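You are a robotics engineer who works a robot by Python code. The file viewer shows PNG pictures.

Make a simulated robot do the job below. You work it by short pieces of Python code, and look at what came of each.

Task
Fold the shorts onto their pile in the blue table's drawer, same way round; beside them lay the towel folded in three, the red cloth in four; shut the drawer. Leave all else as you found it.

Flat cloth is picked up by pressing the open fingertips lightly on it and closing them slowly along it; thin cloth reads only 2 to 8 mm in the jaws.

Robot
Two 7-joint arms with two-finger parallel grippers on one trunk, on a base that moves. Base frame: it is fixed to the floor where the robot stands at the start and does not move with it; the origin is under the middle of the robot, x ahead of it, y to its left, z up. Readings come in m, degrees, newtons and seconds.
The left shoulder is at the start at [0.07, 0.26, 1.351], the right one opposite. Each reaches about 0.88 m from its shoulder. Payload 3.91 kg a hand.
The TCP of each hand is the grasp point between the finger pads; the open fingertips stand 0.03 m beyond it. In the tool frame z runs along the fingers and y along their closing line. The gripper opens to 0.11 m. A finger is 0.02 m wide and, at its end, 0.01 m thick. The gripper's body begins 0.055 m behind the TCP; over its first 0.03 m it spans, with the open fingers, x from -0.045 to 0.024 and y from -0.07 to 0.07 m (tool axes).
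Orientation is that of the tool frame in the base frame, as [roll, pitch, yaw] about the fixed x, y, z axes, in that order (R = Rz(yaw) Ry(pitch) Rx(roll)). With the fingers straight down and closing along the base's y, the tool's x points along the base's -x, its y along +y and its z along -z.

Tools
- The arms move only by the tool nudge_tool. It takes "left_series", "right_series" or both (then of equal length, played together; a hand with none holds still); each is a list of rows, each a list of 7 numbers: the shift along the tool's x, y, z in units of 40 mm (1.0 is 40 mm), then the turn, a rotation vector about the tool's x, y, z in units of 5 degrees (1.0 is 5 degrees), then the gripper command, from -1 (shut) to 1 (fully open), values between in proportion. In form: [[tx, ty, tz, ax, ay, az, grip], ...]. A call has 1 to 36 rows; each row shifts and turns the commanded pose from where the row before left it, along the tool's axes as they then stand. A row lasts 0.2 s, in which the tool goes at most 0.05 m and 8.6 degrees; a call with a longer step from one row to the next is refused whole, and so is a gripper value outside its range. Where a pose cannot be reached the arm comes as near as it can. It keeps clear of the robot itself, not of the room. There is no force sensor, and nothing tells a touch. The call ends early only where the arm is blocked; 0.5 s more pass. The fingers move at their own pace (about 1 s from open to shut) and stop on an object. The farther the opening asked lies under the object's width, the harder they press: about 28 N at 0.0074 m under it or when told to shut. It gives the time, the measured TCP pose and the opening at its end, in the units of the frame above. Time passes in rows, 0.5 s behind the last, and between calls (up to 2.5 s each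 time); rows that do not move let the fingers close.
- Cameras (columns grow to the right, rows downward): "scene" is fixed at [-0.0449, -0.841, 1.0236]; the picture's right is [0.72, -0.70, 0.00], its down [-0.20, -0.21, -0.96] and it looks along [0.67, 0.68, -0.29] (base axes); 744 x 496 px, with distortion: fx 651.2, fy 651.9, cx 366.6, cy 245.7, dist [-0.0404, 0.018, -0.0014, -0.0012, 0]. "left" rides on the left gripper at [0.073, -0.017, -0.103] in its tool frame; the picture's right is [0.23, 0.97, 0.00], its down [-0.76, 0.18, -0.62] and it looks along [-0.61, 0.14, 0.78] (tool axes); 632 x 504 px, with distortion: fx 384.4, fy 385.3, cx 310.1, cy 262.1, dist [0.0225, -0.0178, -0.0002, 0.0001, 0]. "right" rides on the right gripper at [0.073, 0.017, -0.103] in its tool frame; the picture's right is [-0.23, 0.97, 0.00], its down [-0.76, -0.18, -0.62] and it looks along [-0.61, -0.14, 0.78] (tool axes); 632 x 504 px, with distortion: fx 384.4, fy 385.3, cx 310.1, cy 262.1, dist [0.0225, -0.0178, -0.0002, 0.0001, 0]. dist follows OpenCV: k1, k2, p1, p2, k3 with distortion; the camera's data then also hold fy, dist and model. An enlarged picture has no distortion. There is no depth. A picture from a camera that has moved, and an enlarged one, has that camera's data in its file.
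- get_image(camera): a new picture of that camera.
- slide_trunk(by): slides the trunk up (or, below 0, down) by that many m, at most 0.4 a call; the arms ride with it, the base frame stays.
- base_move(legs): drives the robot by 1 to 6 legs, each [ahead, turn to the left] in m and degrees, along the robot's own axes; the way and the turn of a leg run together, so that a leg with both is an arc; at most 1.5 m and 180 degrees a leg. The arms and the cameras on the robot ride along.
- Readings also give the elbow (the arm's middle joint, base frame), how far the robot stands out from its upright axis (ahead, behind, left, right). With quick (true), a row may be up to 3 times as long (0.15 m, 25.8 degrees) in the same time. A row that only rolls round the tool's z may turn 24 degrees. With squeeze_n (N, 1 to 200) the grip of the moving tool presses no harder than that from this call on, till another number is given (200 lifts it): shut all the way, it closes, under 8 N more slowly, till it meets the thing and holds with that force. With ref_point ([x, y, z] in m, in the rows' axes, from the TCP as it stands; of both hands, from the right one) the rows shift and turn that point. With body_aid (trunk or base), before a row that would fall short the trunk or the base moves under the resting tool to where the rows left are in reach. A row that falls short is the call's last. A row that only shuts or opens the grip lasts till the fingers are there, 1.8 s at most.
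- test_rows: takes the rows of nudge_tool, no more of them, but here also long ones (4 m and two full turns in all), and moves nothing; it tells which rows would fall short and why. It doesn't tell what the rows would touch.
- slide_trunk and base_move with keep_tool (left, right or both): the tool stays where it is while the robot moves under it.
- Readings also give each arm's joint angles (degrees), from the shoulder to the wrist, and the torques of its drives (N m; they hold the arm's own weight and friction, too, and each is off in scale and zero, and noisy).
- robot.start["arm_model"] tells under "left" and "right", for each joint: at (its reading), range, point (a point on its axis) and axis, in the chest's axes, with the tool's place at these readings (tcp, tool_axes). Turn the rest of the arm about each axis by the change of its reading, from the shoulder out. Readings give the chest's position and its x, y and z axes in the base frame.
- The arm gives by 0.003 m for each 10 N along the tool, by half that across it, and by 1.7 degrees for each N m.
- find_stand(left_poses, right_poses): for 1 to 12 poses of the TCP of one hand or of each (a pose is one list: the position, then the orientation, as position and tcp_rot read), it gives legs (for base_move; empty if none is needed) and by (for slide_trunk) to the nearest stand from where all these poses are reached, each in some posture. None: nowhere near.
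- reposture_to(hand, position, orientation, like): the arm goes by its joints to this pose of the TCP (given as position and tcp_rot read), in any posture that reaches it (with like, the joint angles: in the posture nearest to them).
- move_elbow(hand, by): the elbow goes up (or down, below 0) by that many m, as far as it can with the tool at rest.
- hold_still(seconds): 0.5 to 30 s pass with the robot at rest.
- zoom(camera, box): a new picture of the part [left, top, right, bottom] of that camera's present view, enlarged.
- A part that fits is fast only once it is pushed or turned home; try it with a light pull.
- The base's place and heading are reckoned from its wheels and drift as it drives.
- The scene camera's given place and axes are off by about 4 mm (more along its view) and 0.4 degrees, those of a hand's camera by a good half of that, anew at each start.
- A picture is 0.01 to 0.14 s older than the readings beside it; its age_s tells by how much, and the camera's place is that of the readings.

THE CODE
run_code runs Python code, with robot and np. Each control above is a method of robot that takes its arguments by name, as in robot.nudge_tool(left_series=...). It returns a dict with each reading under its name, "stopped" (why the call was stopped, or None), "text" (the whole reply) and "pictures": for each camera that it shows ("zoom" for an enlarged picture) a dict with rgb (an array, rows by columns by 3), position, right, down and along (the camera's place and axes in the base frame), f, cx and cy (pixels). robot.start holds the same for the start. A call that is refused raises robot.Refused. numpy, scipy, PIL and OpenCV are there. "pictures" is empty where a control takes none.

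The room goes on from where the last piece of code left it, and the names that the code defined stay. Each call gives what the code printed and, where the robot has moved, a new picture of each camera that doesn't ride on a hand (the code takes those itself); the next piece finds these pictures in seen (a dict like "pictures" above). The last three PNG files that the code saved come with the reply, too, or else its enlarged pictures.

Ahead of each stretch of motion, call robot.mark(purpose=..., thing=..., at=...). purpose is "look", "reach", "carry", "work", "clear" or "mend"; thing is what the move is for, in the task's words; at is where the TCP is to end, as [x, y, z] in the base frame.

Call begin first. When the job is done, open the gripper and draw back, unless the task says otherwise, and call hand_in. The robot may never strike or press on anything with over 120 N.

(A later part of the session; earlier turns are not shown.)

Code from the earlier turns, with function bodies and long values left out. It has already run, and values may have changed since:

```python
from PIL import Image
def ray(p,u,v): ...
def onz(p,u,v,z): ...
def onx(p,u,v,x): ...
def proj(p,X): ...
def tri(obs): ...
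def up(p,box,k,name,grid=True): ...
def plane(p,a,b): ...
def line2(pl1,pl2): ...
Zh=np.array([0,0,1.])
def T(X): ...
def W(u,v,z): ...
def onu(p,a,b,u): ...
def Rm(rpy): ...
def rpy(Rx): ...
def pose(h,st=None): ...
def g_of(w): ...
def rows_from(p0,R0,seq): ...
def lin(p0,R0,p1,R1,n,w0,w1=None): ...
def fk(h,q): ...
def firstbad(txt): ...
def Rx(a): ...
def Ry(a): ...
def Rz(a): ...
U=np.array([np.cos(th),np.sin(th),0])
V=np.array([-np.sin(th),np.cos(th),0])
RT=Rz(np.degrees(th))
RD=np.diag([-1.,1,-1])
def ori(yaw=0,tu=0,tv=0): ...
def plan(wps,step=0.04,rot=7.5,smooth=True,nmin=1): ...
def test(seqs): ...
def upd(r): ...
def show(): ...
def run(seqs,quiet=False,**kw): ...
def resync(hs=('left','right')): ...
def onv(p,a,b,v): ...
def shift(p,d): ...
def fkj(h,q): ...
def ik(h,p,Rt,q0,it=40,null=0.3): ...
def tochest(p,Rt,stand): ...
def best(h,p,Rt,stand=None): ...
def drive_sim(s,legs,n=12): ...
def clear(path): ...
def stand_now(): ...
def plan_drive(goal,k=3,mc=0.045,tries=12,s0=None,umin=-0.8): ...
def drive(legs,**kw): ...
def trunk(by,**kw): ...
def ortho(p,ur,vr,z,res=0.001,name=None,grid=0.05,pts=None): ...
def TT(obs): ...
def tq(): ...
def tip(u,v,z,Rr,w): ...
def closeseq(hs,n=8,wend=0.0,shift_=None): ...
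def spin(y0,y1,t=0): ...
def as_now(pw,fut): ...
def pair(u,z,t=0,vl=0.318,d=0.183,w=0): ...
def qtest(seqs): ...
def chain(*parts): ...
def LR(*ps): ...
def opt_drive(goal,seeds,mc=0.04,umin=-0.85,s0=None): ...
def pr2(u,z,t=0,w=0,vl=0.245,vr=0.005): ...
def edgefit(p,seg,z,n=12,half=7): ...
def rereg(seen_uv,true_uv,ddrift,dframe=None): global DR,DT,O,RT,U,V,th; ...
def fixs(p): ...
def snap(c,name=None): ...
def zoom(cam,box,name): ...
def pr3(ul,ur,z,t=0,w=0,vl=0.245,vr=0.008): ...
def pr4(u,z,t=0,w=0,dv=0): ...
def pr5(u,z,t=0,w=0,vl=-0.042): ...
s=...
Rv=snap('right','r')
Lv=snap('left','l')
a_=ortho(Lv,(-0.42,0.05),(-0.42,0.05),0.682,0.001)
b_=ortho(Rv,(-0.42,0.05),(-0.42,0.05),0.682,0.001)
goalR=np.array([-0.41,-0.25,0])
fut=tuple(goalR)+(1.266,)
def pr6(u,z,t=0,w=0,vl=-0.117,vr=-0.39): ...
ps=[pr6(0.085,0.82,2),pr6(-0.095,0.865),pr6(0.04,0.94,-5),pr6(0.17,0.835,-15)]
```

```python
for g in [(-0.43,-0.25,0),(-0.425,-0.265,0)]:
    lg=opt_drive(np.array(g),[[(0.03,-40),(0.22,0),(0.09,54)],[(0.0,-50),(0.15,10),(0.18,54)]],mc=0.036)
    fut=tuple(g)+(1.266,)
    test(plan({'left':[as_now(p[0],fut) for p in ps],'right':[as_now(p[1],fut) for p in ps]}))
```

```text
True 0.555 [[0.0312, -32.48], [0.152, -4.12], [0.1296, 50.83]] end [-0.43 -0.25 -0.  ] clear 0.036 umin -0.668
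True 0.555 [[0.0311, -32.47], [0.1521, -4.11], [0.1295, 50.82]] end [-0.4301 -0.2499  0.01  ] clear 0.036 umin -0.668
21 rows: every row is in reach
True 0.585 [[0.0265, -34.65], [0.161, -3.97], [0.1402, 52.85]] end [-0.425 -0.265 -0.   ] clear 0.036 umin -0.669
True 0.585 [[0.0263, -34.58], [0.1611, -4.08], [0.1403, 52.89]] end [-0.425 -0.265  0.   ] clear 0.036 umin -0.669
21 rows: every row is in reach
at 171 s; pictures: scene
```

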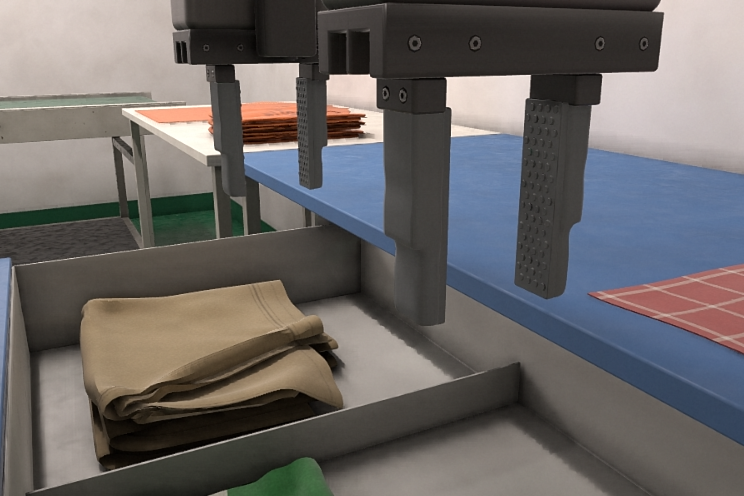

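```python
lg=opt_drive(np.array([-0.55,-0.25,0]),[[(0.02,-55),(0.165,0),(0.05,69)]],mc=0.04)+[[0.12,0.0]]
robot.mark(purpose='reach',thing='red cloth',at=[float(x) for x in W(0.088,-0.117,0.85)])
drive(lg)
s=plan(LR(pr6(0.085,0.92,2,0.046)),step=0.03)
if test(s): run(s)
Rw=snap('right','r');Lw=snap('left','l')
a_=ortho(Lw,(-0.05,0.45),(-0.5,-0.03),0.822,0.001);b_=ortho(Rw,(-0.05,0.45),(-0.5,-0.03),0.822,0.001)
Image.fromarray(np.hstack([a_,b_])).save('o.png')
```

```text
True 0.647 [[0.033, -46.58], [0.2144, 10.46], [-0.0303, 50.35]] end [-0.5501 -0.25    0.    ] clear 0.04 umin -0.668
left uvz [ 0.0226 -0.1145  0.9602] err mm [0. 0. 0.] rot err 0.0 w 0.0442 q [98.3, 19.5, -111.5, 114.6, -69.9, -0.4, 107.9] elb [0.0075 0.1038 1.308 ]
right uvz [ 0.0802 -0.3431  0.9606] err mm [0. 0. 0.] rot err 0.0 w 0.0454 q [96.8, 10.8, -109.8, 96.4, -71.0, 4.7, 71.1] elb [ 0.0208 -0.5575  1.3   ]
t 178.2 robot uv [-0.4242 -0.257 ] hd -0.03 chest z 1.2664 stopped None
3 rows: every row is in reach
left uvz [ 0.0853 -0.1164  0.9494] err mm [ 1.4  0.6 -0.6] rot err 0.36 w 0.0462 q [97.9, 17.6, -114.0, 101.2, -67.0, 1.6, 82.6] elb [0.0114 0.0924 1.304 ]
right uvz [ 0.0857 -0.3891  0.9492] err mm [ 1.7  0.9 -0.8] rot err 0.2 w 0.0454 q [97.6, 16.8, -113.6, 100.7, -67.5, 1.5, 83.1] elb [ 0.0133 -0.5979  1.303 ]
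t 180.3 robot uv [-0.4242 -0.257 ] hd -0.03 chest z 1.2659 stopped None
at 180 s; pictures: scene, r.png, l.png, o.png
```

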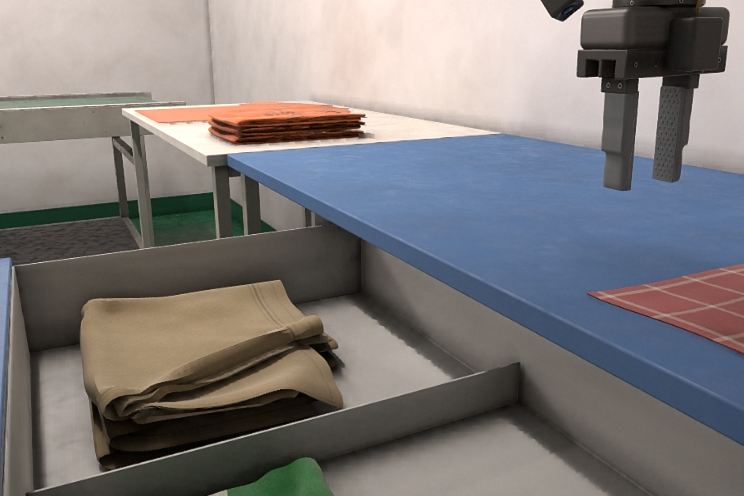

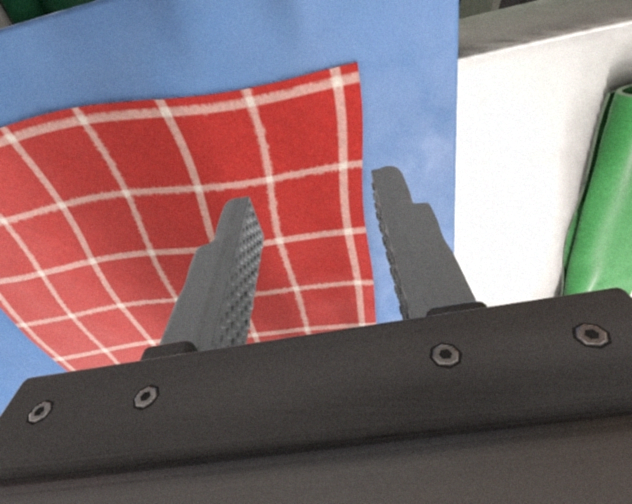

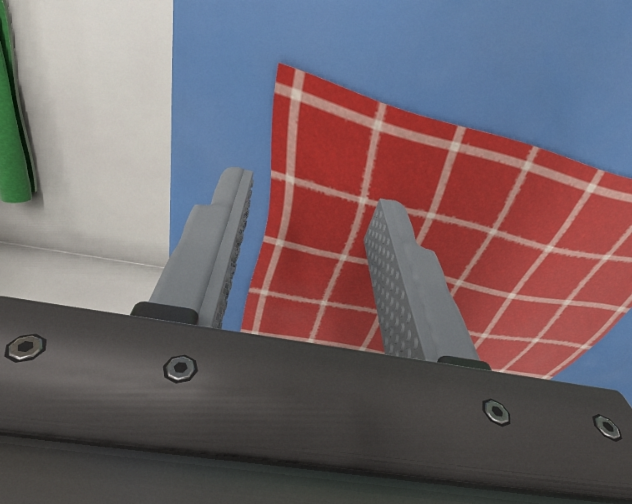

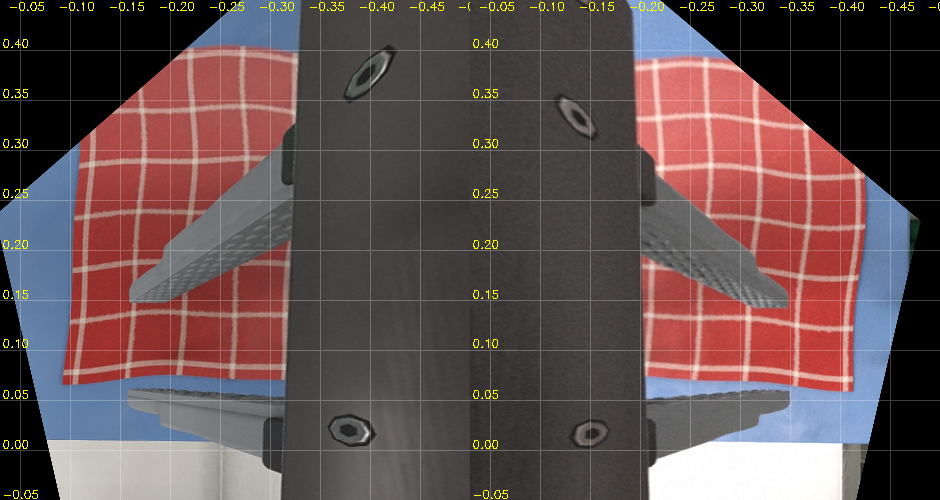

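```python
def pr7(ul,ur,z,t=0,w=0,dv=0): return pr3(ul,ur,z,t,w,-0.117+dv,-0.390+dv)
s=plan(LR(pr7(0.0835,0.079,0.85,1.5,0.044),pr7(0.0835,0.079,0.8192,1.5,0.044)),step=0.02)
if test(s): run(s);tq()
Rx_=snap('right','r0');Lx=snap('left','l0');_=zoom('scene',[560,230,744,360],'z')
```

```text
6 rows: every row is in reach
left uvz [ 0.0835 -0.117   0.851 ] err mm [0.8 0.  1.8] rot err 0.1 w 0.0442 q [86.8, 15.0, -118.6, 91.9, -60.2, -5.5, 76.5] elb [0.0146 0.0766 1.233 ]
right uvz [ 0.0798 -0.3892  0.8508] err mm [1.6 0.8 1.6] rot err 0.1 w 0.0445 q [86.2, 14.8, -117.4, 92.3, -61.5, -6.3, 77.3] elb [ 0.0155 -0.5856  1.23  ]
t 182.2 robot uv [-0.4242 -0.257 ] hd -0.03 chest z 1.269 stopped None
tqL [19.5, -0.37, 5.11, -0.22, 0.22, -0.07, 0.0] tqR [18.95, 0.16, 4.63, 0.16, 0.24, 0.06, -0.01]
at 182 s; pictures: scene, r0.png, l0.png, z.png
```

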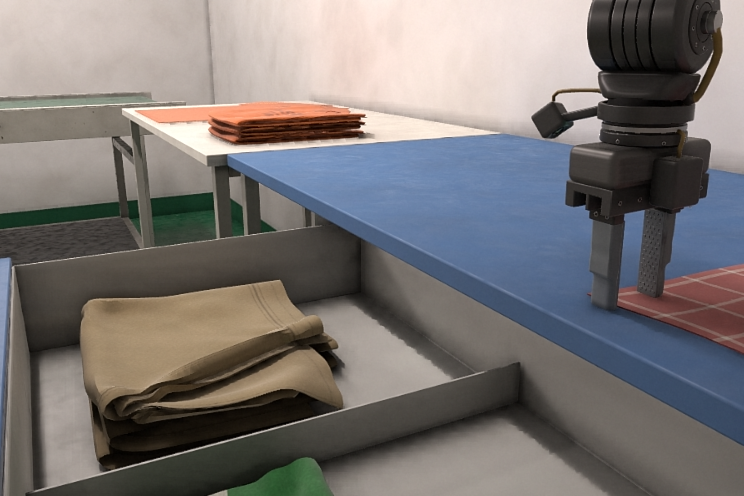

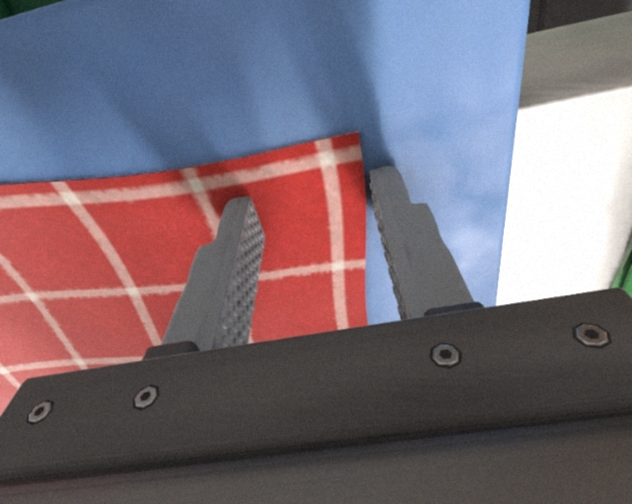

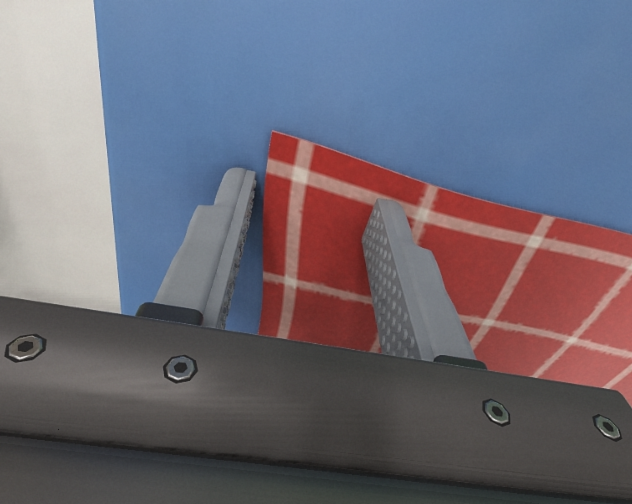

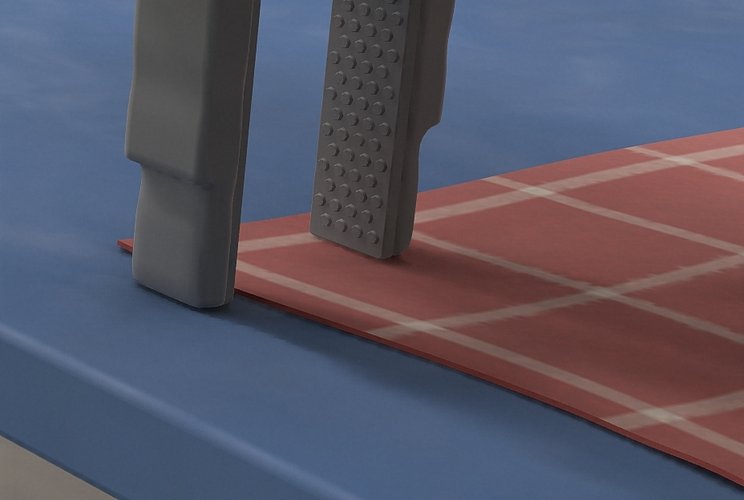

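```python
run(closeseq(['left','right'],8,shift_={h:0.012*U for h in('left','right')}));tq()
Rx_=snap('right','r0');Lx=snap('left','l0');_=zoom('scene',[560,230,744,360],'z')
```

```text
left uvz [ 0.094  -0.1173  0.8538] err mm [-0.7 -0.3  4.6] rot err 0.23 w 0.0076 q [87.0, 14.5, -118.4, 89.4, -60.3, -4.1, 74.8] elb [0.0155 0.0737 1.235 ]
right uvz [ 0.0898 -0.3888  0.8512] err mm [-0.4  1.2  2. ] rot err 0.23 w 0.009 q [86.1, 14.1, -117.4, 89.6, -61.5, -5.0, 75.5] elb [ 0.0171 -0.5809  1.23  ]
t 184.4 robot uv [-0.4242 -0.257 ] hd -0.03 chest z 1.2689 stopped None
tqL [17.34, 0.19, 3.81, -1.03, 0.16, -0.43, -0.07] tqR [20.43, 0.66, 4.68, -0.72, 0.02, -0.16, -0.01]
at 184 s; pictures: scene, r0.png, l0.png, z.png
```

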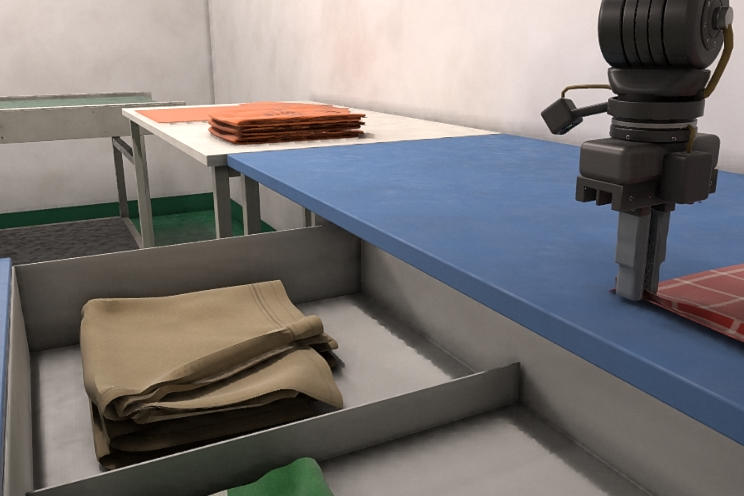

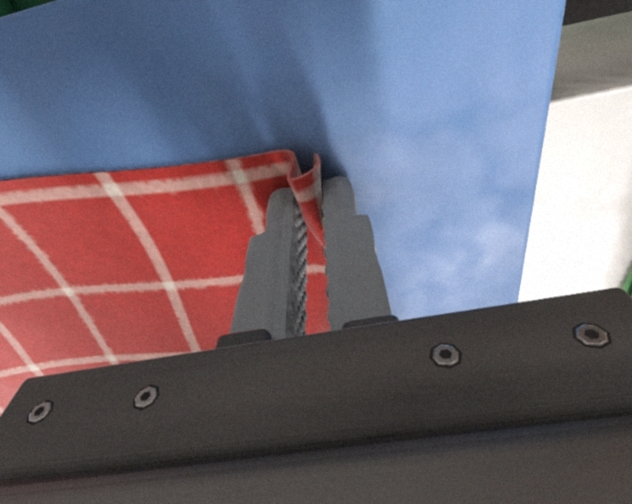

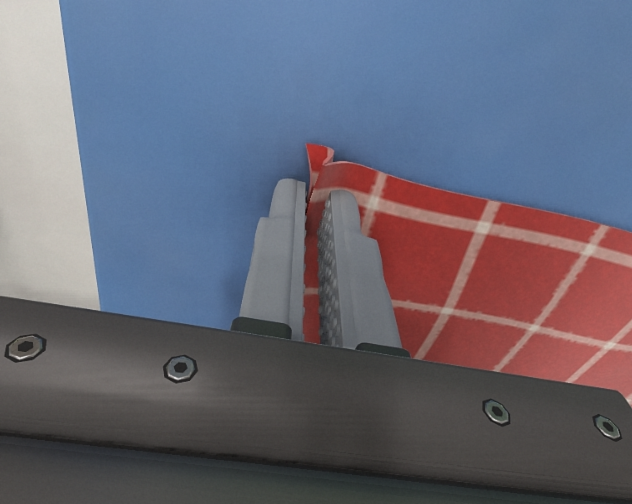

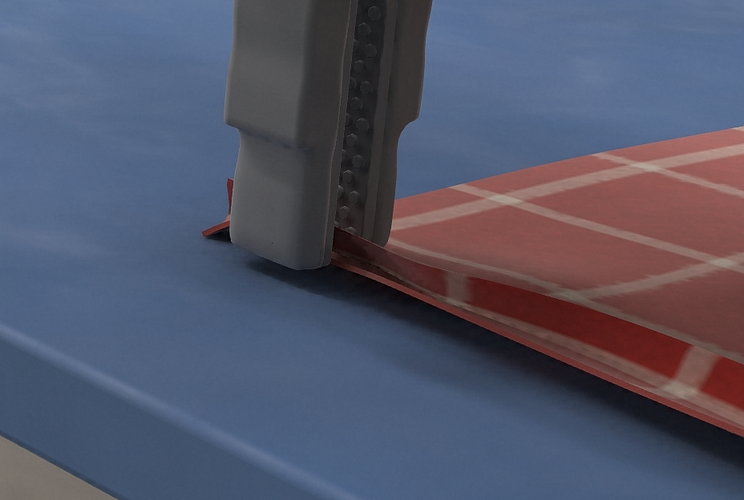

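```python
robot.mark(purpose='work',thing='red cloth',at=[float(x) for x in W(0.17,-0.125,0.865)])
def pr8(u,z,t=0,w=0,dv=0,du=-0.004): return pr7(u,u+du,z,t,w,dv)
s=plan(LR(pr8(0.082,0.842,1.5),pr8(0.02,0.858,1.5),pr8(-0.078,0.866,1.5),pr8(-0.055,0.905,0),pr8(-0.005,0.935,-2),pr8(0.05,0.942,-4)),step=0.022)
if test(s): run(s)
Ry_=snap('right','r');Ly=snap('left','l')
a_=ortho(Ly,(-0.05,0.35),(-0.5,-0.03),0.822,0.001);b_=ortho(Ry_,(-0.05,0.35),(-0.5,-0.03),0.822,0.001)
Image.fromarray(np.hstack([a_,b_])).save('o.png')
```

```text
16 rows: every row is in reach
left uvz [ 0.0531 -0.1165  0.972 ] err mm [1.1 0.5 0.1] rot err 0.32 w 0.0034 q [100.3, 18.4, -112.7, 105.5, -68.8, 8.4, 85.9] elb [0.0076 0.0974 1.32  ]
right uvz [ 0.0495 -0.3895  0.9719] err mm [ 1.4  0.5 -0. ] rot err 0.28 w 0.009 q [99.8, 18.0, -111.7, 106.3, -69.7, 7.6, 87.2] elb [ 0.0102 -0.6043  1.318 ]
t 188.1 robot uv [-0.4242 -0.257 ] hd -0.03 chest z 1.2666 stopped None
at 189 s; pictures: scene, r.png, l.png, o.png
```

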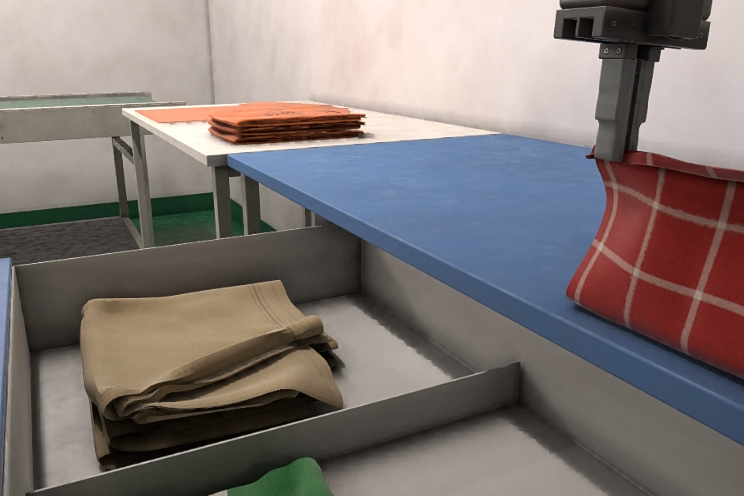

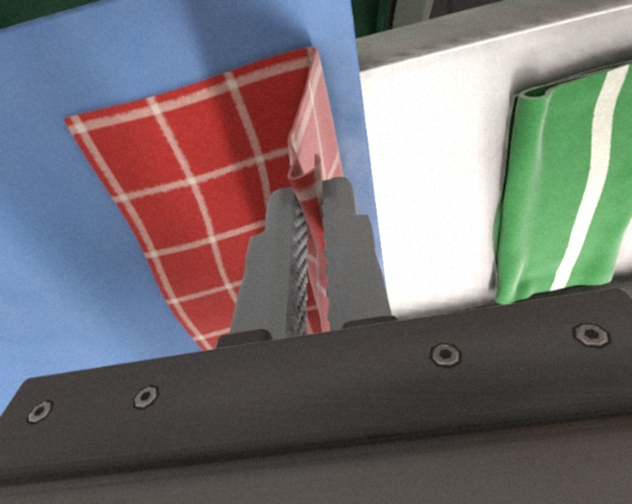

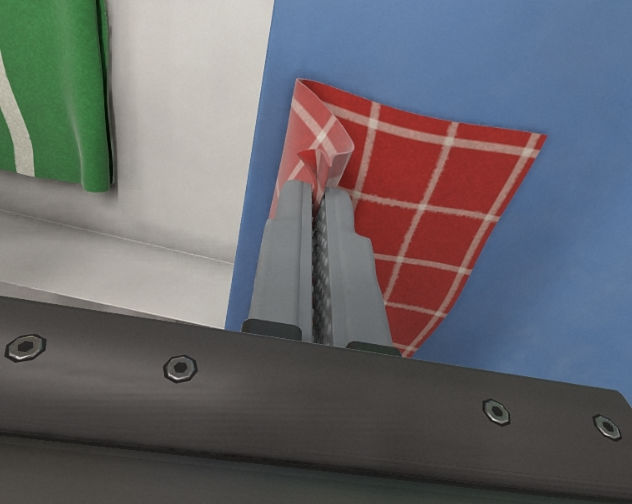

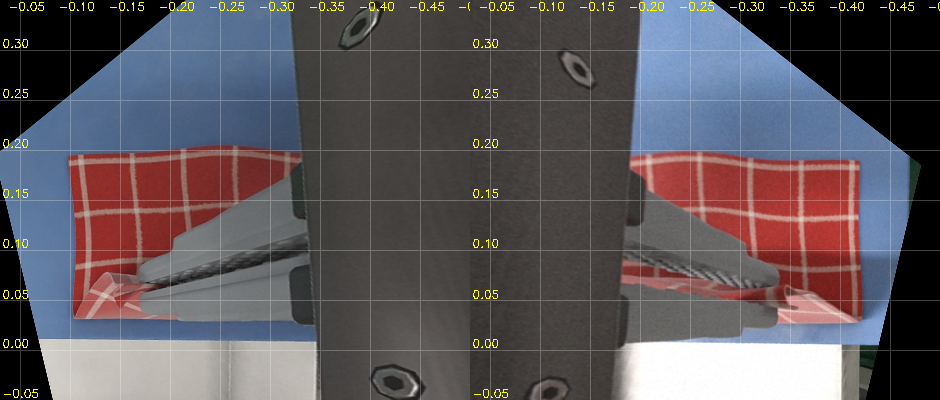

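```python
for t in [28,24,20,15]:
    s=plan(LR(pr8(0.105,0.915,-t*.5,0,-0.003),pr8(0.142,0.87,-t*.85,0,-0.005),pr8(0.157,0.833,-t,0,-0.006)),step=0.02,rot=6)
    print(t,end=' ')
    if test(s): run(s);break
Rz_=snap('right','r');Lz=snap('left','l');_=zoom('scene',[560,210,744,360],'z')
```

```text
28 9 rows: left hand would fall short: row 7, 8, 9 (row 7: joint 3 at its end (1 is at the shoulder); short by 0.004 m and 1.0 degrees; another posture of the arm reaches the last pose; with body_aid the robot looks for a place from which the rows are in reach)
right hand would fall short: row 8, 9 (row 8: joint 3 at its end (1 is at the shoulder); short by 0.018 m and 2.0 degrees; another posture of the arm reaches the last pose; with body_aid the robot looks for a place from which the rows are in reach)
24 9 rows: left hand would fall short: row 8, 9 (row 8: joint 3 at its end (1 is at the shoulder); short by 0.005 m and 0.0 degrees; another posture of the arm reaches the last pose; with body_aid the robot looks for a place from which the rows are in reach)
right hand would fall short: row 9 (row 9: joint 3 at its end (1 is at the shoulder); short by 0.019 m and 2.0 degrees; another posture of the arm reaches the last pose; with body_aid the robot looks for a place from which the rows are in reach)
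20 9 rows: left hand would fall short: row 9 (row 9: joint 3 at its end (1 is at the shoulder); short by 0.003 m and 0.0 degrees; another posture of the arm reaches the last pose; with body_aid the robot looks for a place from which the rows are in reach)
15 9 rows: every row is in reach
left uvz [ 0.1657 -0.123   0.8617] err mm [ 0.9  0.  -0.3] rot err 0.16 w 0.0034 q [85.6, -3.7, -131.7, 42.4, -67.0, 37.8, 49.9] elb [ 0.0177 -0.0426  1.217 ]
right uvz [ 0.1618 -0.3949  0.862 ] err mm [1.  1.1 0. ] rot err 0.12 w 0.0087 q [86.3, -1.3, -130.1, 46.4, -66.5, 35.5, 51.1] elb [ 0.02   -0.4828  1.222 ]
t 191.0 robot uv [-0.4242 -0.257 ] hd -0.03 chest z 1.2663 stopped None
at 191 s; pictures: scene, r.png, l.png, z.png
```

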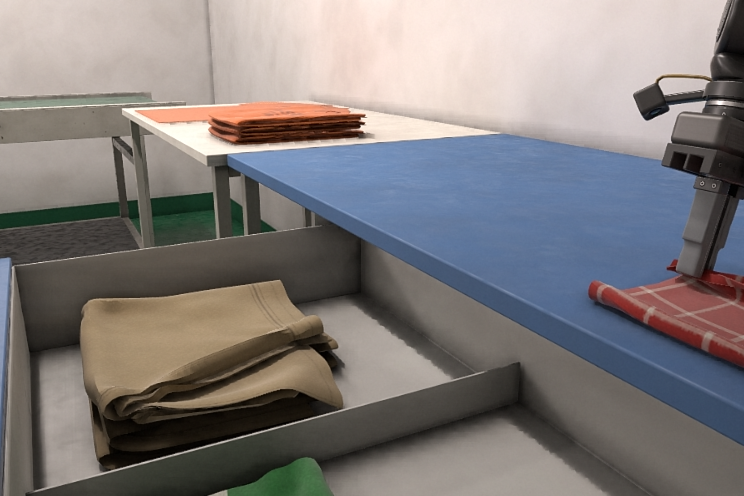

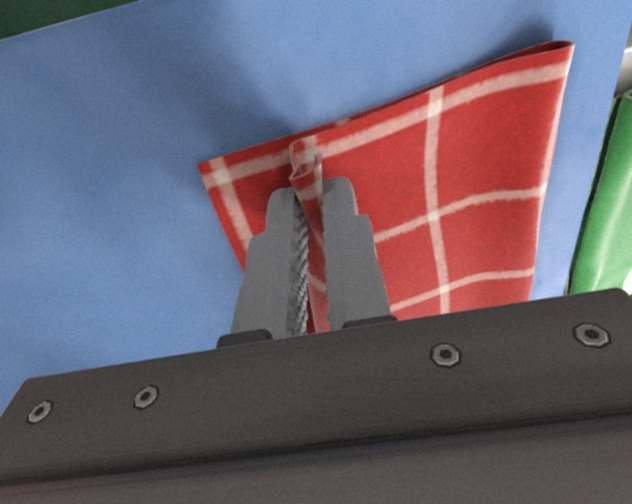

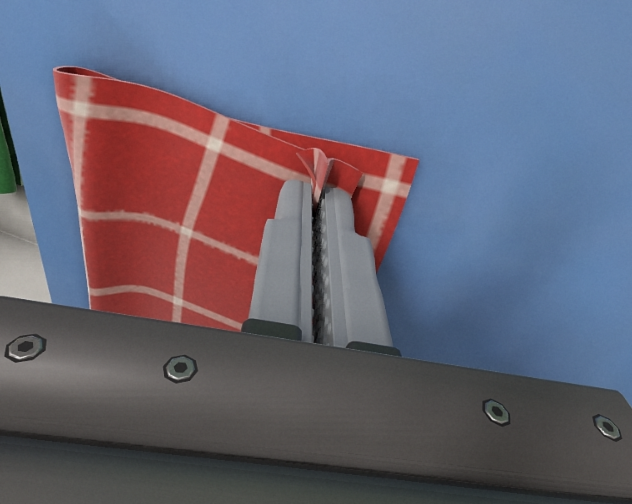

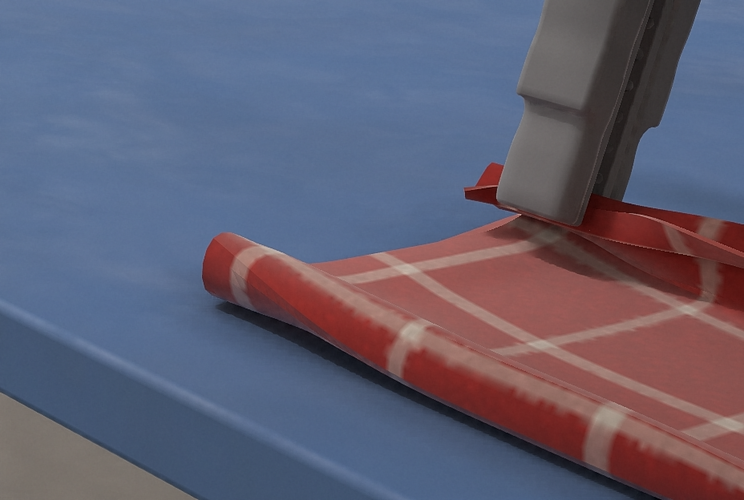

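```python
robot.mark(purpose='clear',thing='red cloth',at=[float(x) for x in W(0.13,-0.125,0.95)])
s=chain((LR(pr8(0.160,0.836,-10,0.026,-0.006)),dict(nmin=3)),
        (LR(pr8(0.198,0.833,3,0.026,-0.006),pr8(0.214,0.86,7,0.028,-0.006),pr8(0.19,0.905,5,0.04,-0.006),pr8(0.14,0.925,3,0.05,-0.006)),dict(step=0.02)))
if test(s): run(s)
RA=snap('right','r');LA=snap('left','l')
a_=ortho(LA,(-0.05,0.35),(-0.5,-0.03),0.825,0.001);b_=ortho(RA,(-0.05,0.35),(-0.5,-0.03),0.825,0.001)
Image.fromarray(np.hstack([a_,b_])).save('o.png')
```

```text
12 rows: every row is in reach
left uvz [ 0.1393 -0.1228  0.9549] err mm [ 0.9  0.2 -0.1] rot err 0.12 w 0.0498 q [98.1, 13.8, -115.5, 87.9, -65.9, 5.9, 74.2] elb [0.0165 0.0677 1.307 ]
right uvz [ 0.1361 -0.395   0.9552] err mm [1.6 1.  0.2] rot err 0.07 w 0.0498 q [98.4, 15.0, -115.7, 89.7, -65.7, 5.4, 74.7] elb [ 0.0158 -0.5866  1.309 ]
t 194.6 robot uv [-0.4242 -0.257 ] hd -0.03 chest z 1.2676 stopped None
at 195 s; pictures: scene, r.png, l.png, o.png
```

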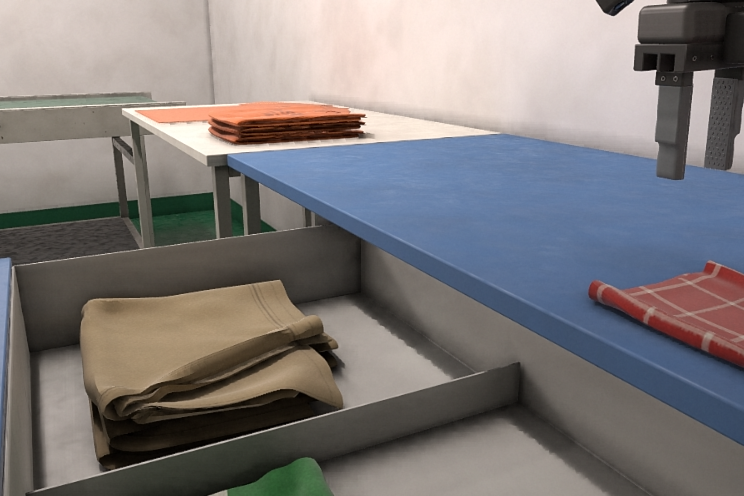

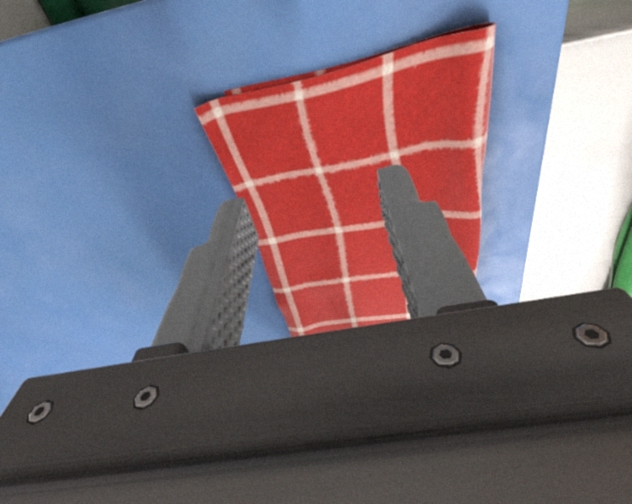

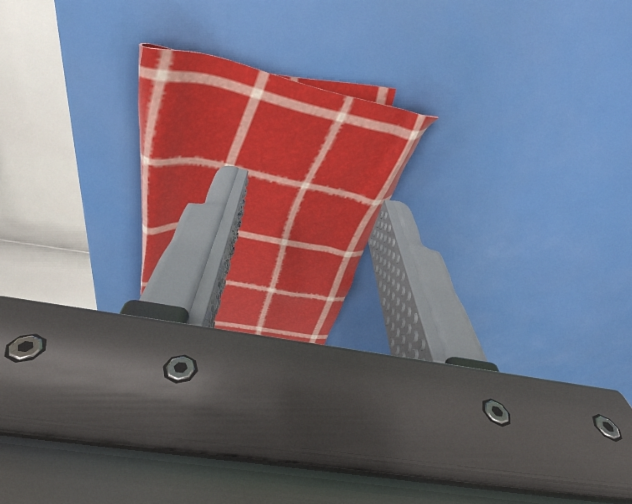

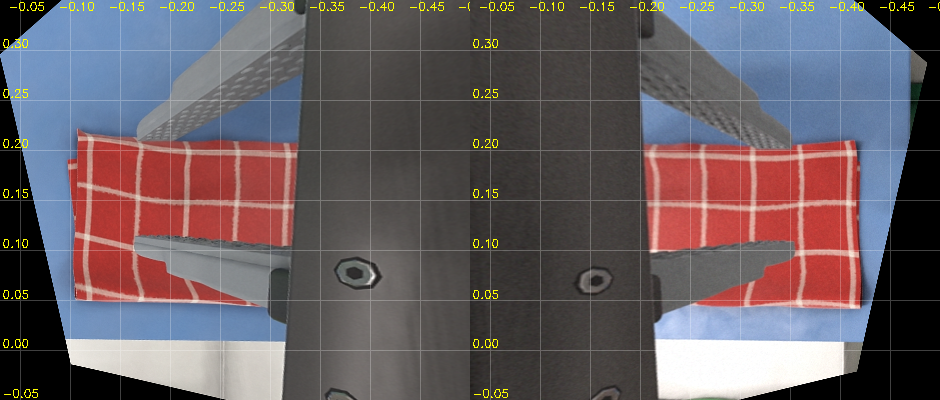

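```python
print('towel back edge',[T(onz(Ry_,*q,.68)) for q in [(515,97),(498,230),(497,298)]],[T(onz(Ly,*q,.68)) for q in [(110,40),(113,185)]])
def oriL(tv=0,lean=22):
    return RT@Rx(tv)@Ry(-lean)@Rz(-180)@RD   # lean about the closing line, then tilt about u
print(oriL()[:,2]@U, oriL(-20)[:,2]@V)
RP=(W(0.0,-0.44,0.99),ori(90),0.05)
pre=tip(0.125,-0.262,0.90,oriL(),0.07)
wl=[(W(0.12,-0.19,0.955),RT@Ry(-11)@Rz(-135)@RD,0.06),pre]
rest=[tip(0.132,-0.262,0.8245,oriL(),0.07),tip(0.12,-0.262,0.98,oriL(),0),tip(-0.078,-0.24,0.97,oriL(),0),tip(-0.078,-0.235,0.81,oriL(),0),tip(-0.07,-0.15,0.745,oriL(-12),0),tip(-0.063,-0.075,0.685,oriL(-28),0)]
test(plan({'left':wl+rest,'right':[(W(0.05,-0.43,0.98),ori(90),0.05)]+[RP]*(1+len(rest))}))
s=plan({'left':wl,'right':[(W(0.05,-0.43,0.98),ori(90),0.05),RP]},rot=8)
robot.mark(purpose='reach',thing='red cloth',at=[float(x) for x in rest[0][0]])
if test(s): run(s)
RB=snap('right','r');LB=snap('left','l')
```

```text
towel back edge [array([-0.1633, -0.3059,  0.68  ]), array([-0.1581, -0.143 ,  0.68  ]), array([-0.1653, -0.0192,  0.68  ])] [array([-0.15  , -0.1485,  0.68  ]), array([-0.1606, -0.3037,  0.68  ])]
0.374606593415912 -0.31711555482817855
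38 rows: every row is in reach
12 rows: every row is in reach
left uvz [ 0.115  -0.262   0.9274] err mm [ 1.2  0.  -0.4] rot err 0.37 w 0.0728 q [99.5, -7.7, -124.3, 91.9, -57.7, -13.2, 9.2] elb [ 0.0136 -0.0714  1.311 ]
right uvz [ 0.002  -0.4393  0.9904] err mm [2.  0.7 0.4] rot err 0.2 w 0.0498 q [103.6, 26.8, -112.5, 124.4, -69.6, 1.0, 95.5] elb [-0.0112 -0.66    1.338 ]
t 197.6 robot uv [-0.4242 -0.257 ] hd -0.03 chest z 1.2666 stopped None
at 198 s; pictures: scene, r.png, l.png
```

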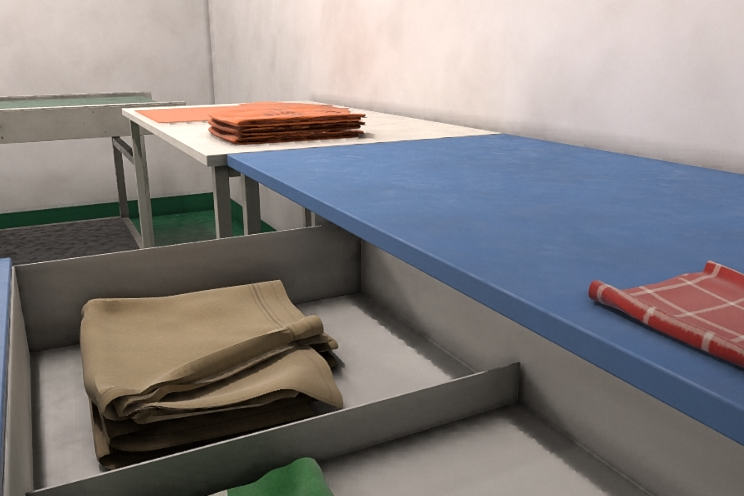

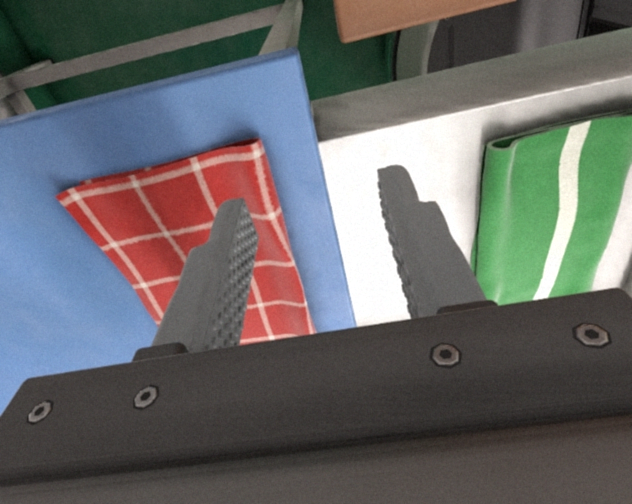

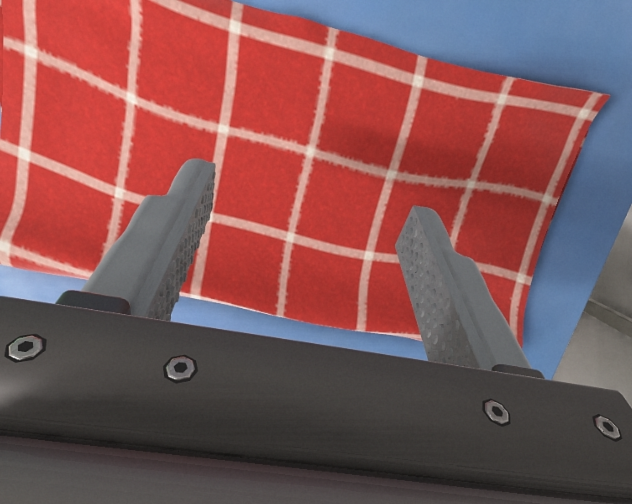

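```python
print('brown corner',[T(onz(RB,340,41,z)) for z in(0.45,0.7,0.8)],[T(onz(RB,512,0,z)) for z in(0.45,0.7,0.8)])
print('ends',T(onz(LB,0,100,.824)),T(onz(LB,560,200,.824)),'edges',T(onz(LB,335,26,.824)),T(onz(LB,280,317,.83)))
s=plan({'left':[tip(0.131,-0.261,0.85,oriL(),0.07),tip(0.131,-0.261,0.8238,oriL(),0.07)]},step=0.018)
tq();run(s);tq()
LB=snap('left','l')
```

```text
brown corner [array([-0.0335, -0.4042,  0.45  ]), array([-0.0264, -0.4462,  0.7   ]), array([-0.0235, -0.4631,  0.8   ])] [array([-0.2733, -0.3987,  0.45  ]), array([-0.1729, -0.4429,  0.7   ]), array([-0.1327, -0.4606,  0.8   ])]
ends [ 0.1354 -0.1031  0.824 ] [ 0.1473 -0.4226  0.824 ] edges [ 0.2075 -0.264   0.824 ] [ 0.0427 -0.2659  0.83  ]
tqL [21.11, 2.53, 5.77, -1.99, -0.15, -0.35, -0.06] tqR [18.56, -0.77, 5.64, -1.07, 0.03, 0.13, -0.03]
left uvz [ 0.1204 -0.2612  0.8535] err mm [ 0.7 -0.2  1.9] rot err 0.1 w 0.07 q [87.0, -6.7, -122.6, 82.5, -57.7, -21.1, 0.2] elb [ 0.0155 -0.0645  1.23  ]
right uvz [ 0.0013 -0.4393  0.9906] err mm [1.3 0.7 0.6] rot err 0.23 w 0.0498 q [103.6, 26.8, -112.5, 124.4, -69.6, 1.0, 95.5] elb [-0.0112 -0.66    1.338 ]
t 199.1 robot uv [-0.4242 -0.257 ] hd -0.03 chest z 1.2665 stopped None
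tqL [17.95, 0.03, 5.34, -0.02, 0.13, -0.05, -0.01] tqR [19.16, -0.03, 5.81, -0.52, -0.02, 0.13, 0.02]
at 199 s; pictures: scene, l.png
```

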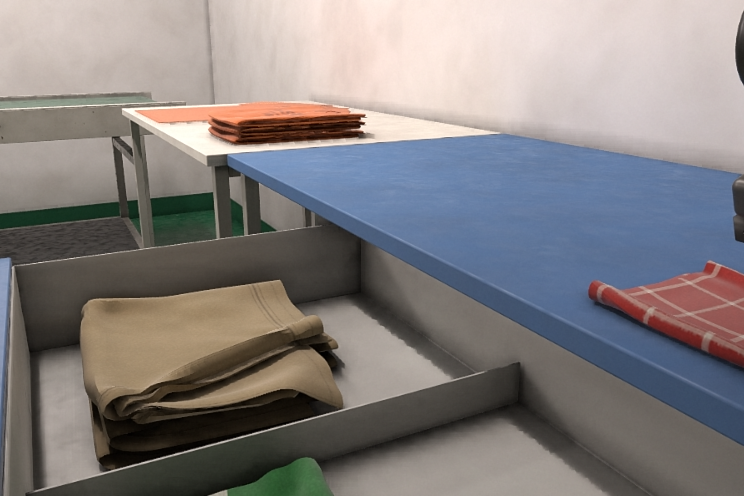

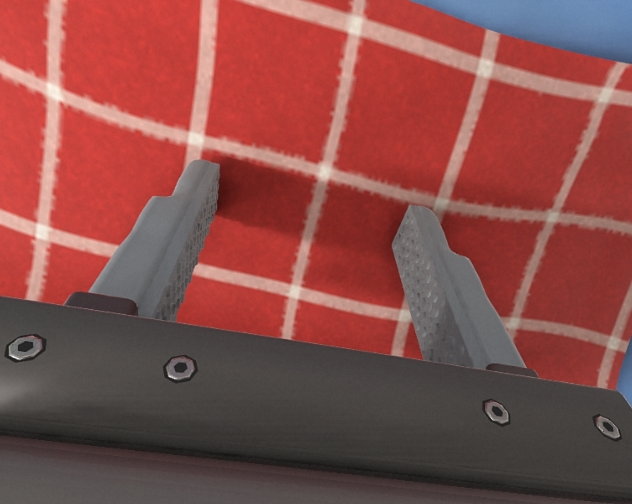

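```python
run(closeseq(['left'],7,shift_={'left':-0.0006*Zh}));tq()
LC=snap('left','l0');RC=snap('right','r0')
```

```text
left uvz [ 0.1205 -0.2617  0.8537] err mm [ 0.7 -0.7  2.7] rot err 0.1 w 0.0039 q [87.0, -6.6, -122.4, 82.3, -57.8, -20.9, 0.1] elb [ 0.0155 -0.0645  1.23  ]
right uvz [ 0.0011 -0.4395  0.9907] err mm [1.1 0.5 0.7] rot err 0.23 w 0.0498 q [103.6, 26.8, -112.5, 124.4, -69.6, 1.0, 95.5] elb [-0.0112 -0.66    1.338 ]
t 208.2 robot uv [-0.4242 -0.257 ] hd -0.03 chest z 1.2664 stopped None
tqL [17.55, 0.25, 4.44, -0.03, 0.12, 0.15, 0.03] tqR [18.86, -0.44, 5.69, -0.74, 0.0, 0.07, 0.01]
at 208 s; pictures: scene, l0.png, r0.png
```

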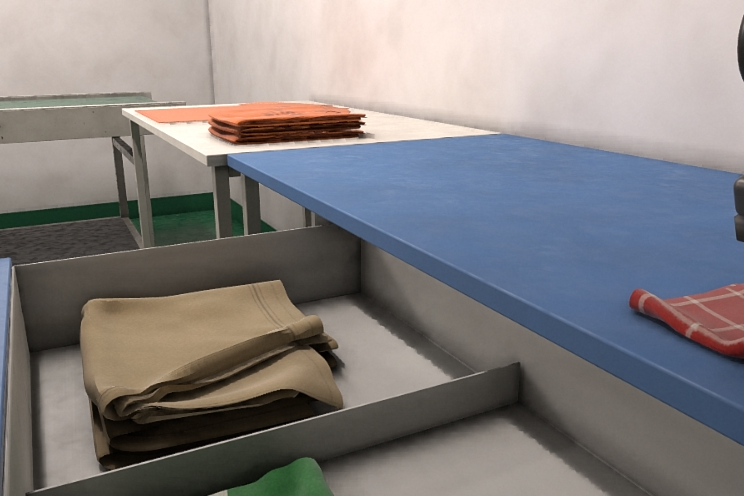

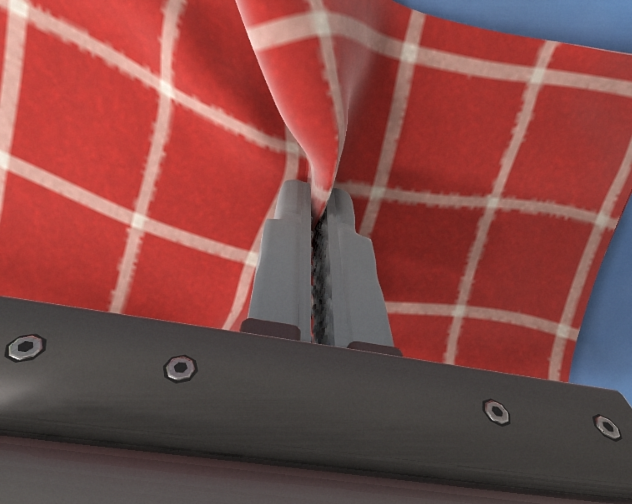

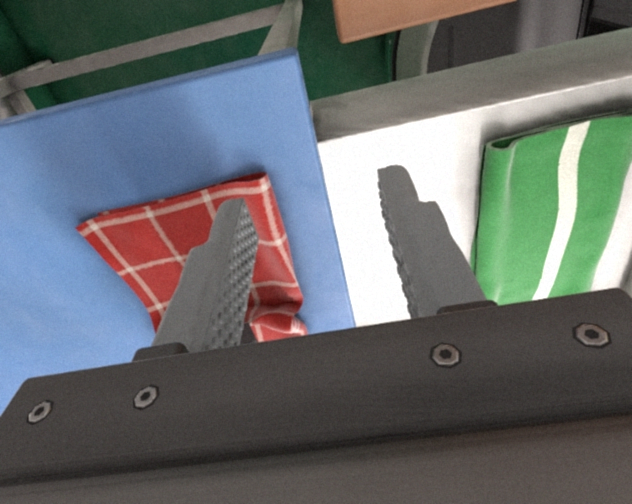

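```python
robot.mark(purpose='carry',thing='red cloth',at=[float(x) for x in W(-0.07,-0.07,0.72)])
s=plan({'left':[tip(0.129,-0.261,0.90,oriL(),0),tip(0.11,-0.255,0.975,oriL(),0),tip(-0.078,-0.235,0.97,oriL(),0)]},step=0.02)
if test(s): run(s)
LD=snap('left','l0');RD_=snap('right','r0')
```

```text
18 rows: every row is in reach
left uvz [-0.0879 -0.235   0.9982] err mm [1.4 0.  0.4] rot err 0.22 w 0.0036 q [111.9, -18.1, -113.2, 136.4, -73.4, -16.6, 62.0] elb [-0.0257 -0.1395  1.386 ]
right uvz [ 0.0016 -0.4397  0.9904] err mm [1.6 0.3 0.4] rot err 0.2 w 0.0498 q [103.7, 26.8, -112.5, 124.4, -69.7, 1.1, 95.5] elb [-0.0112 -0.66    1.337 ]
t 212.3 robot uv [-0.4242 -0.257 ] hd -0.03 chest z 1.2658 stopped None
at 213 s; pictures: scene, l0.png, r0.png
```

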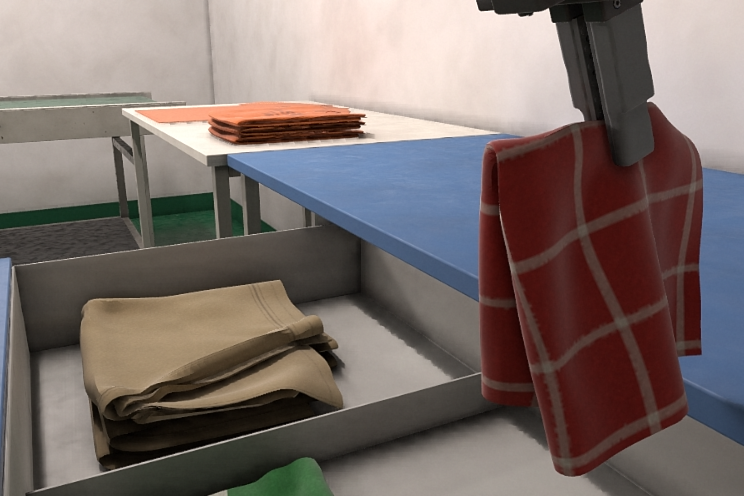

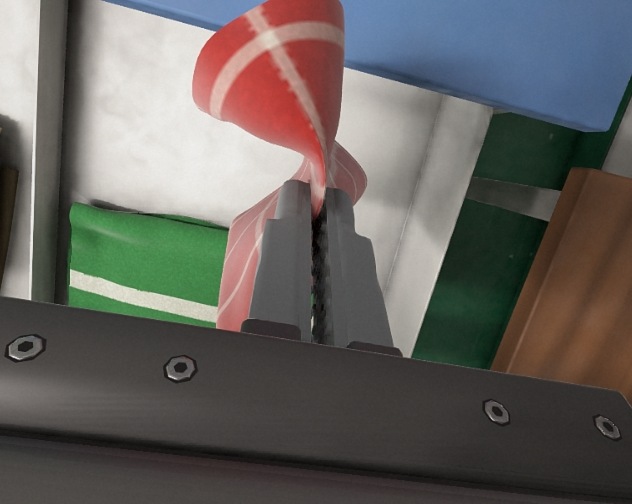

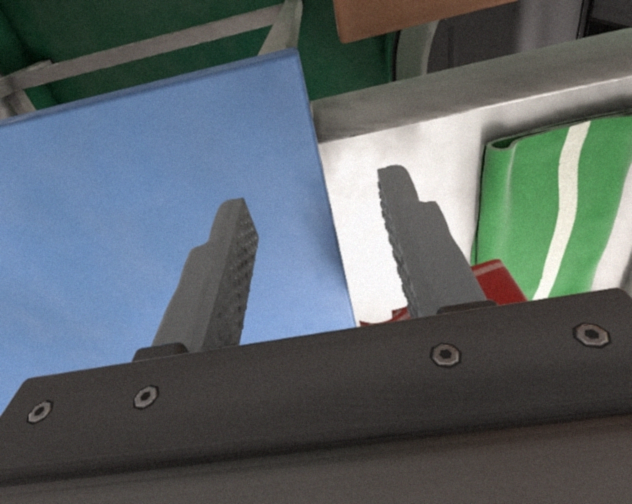

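```python
SD=snap('scene')
print([T(onv(SD,*q,v)) for q,v in [((483,398),-0.215),((560,473),-0.265),((701,353),-0.235),((484,148),-0.235),((697,150),-0.225)]])
for v0 in [-0.255,-0.24]:
  wp=[tip(-0.074,v0,0.83,oriL(),0),tip(-0.072,v0+0.025,0.797,oriL(-4),0),tip(-0.068,-0.175,0.762,oriL(-12),0),tip(-0.064,-0.12,0.722,oriL(-22),0),tip(-0.062,-0.08,0.690,oriL(-30),0)]
  s=plan({'left':wp},step=0.018,rot=6)
  if test(s): run(s);break
LE=snap('left','l0');RE=snap('right','r0')
```

```text
[array([-0.1403, -0.215 ,  0.8424]), array([-0.1288, -0.265 ,  0.823 ]), array([ 0.0113, -0.235 ,  0.8437]), array([-0.1636, -0.235 ,  0.9818]), array([-0.0075, -0.225 ,  0.9694])]
22 rows: every row is in reach
left uvz [-0.0726 -0.0657  0.714 ] err mm [ 0.7  0.4 -0.1] rot err 0.16 w 0.0034 q [49.6, 45.5, -123.0, 108.9, 12.3, -31.9, -64.3] elb [-0.1513  0.2561  1.07  ]
right uvz [ 0.0018 -0.4394  0.99  ] err mm [1.8 0.6 0. ] rot err 0.2 w 0.0498 q [103.5, 26.7, -112.5, 124.4, -69.6, 0.9, 95.5] elb [-0.0112 -0.66    1.337 ]
t 219.8 robot uv [-0.4242 -0.257 ] hd -0.03 chest z 1.2668 stopped None
at 220 s; pictures: scene, l0.png, r0.png
```

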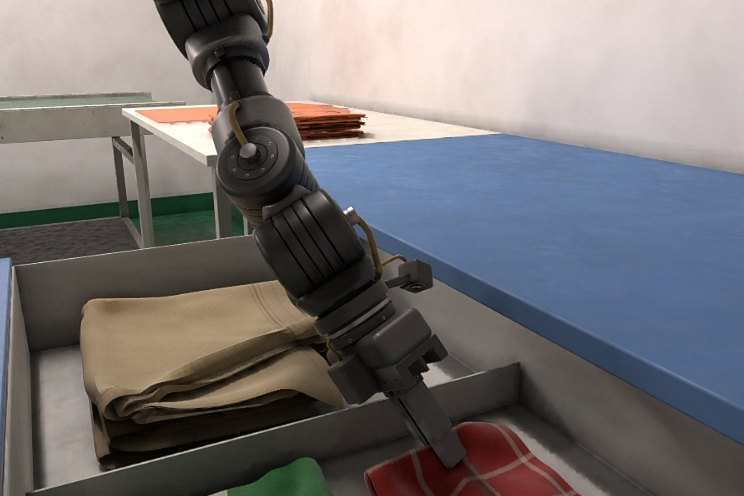

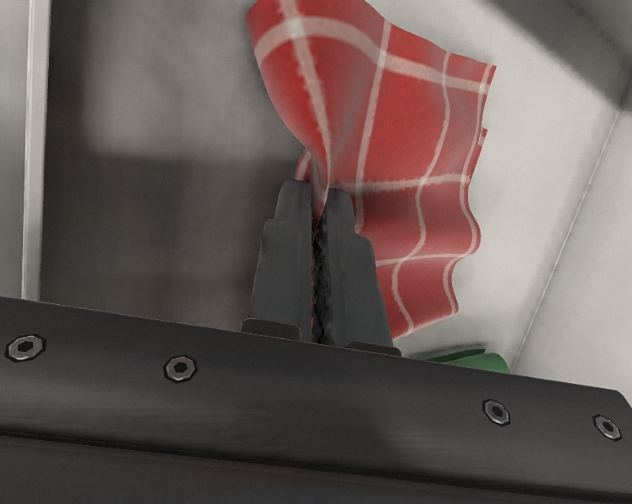

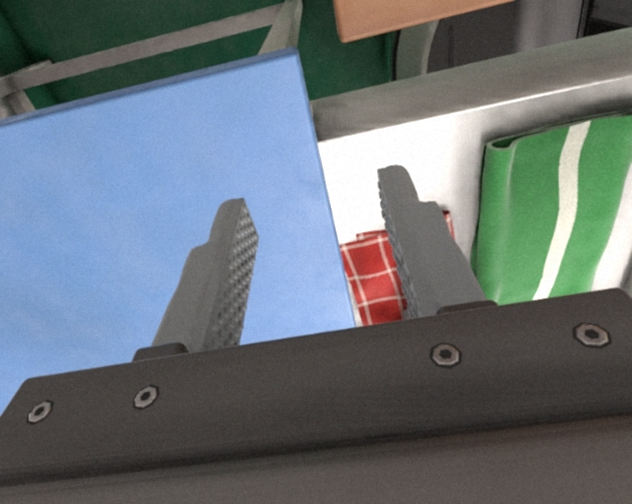

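```python
robot.mark(purpose='clear',thing='red cloth',at=[float(x) for x in W(-0.10,-0.06,0.92)])
s=chain(({'left':[tip(-0.062,-0.074,0.697,oriL(-24),0.03)]},dict(nmin=3)),
        ({'left':[tip(-0.064,-0.052,0.703,oriL(-14),0.03),tip(-0.072,-0.045,0.75,oriL(-10),0.03),tip(-0.10,-0.06,0.89,oriL(-6,18),0.03)]},dict(step=0.022)))
if test(s): run(s)
LF=snap('left','l0');RF=snap('right','r0');_=zoom('scene',[330,380,620,496],'z')
```

```text
14 rows: left hand would fall short: row 13, 14 (row 13: joint 3, 4 at its end (1 is at the shoulder); short by 0.019 m and 1.0 degrees; the last pose is in reach with the trunk moved by 0.05 m; with body_aid the robot looks for a place from which the rows are in reach)
at 220 s; pictures: scene, l0.png, r0.png, z.png
```

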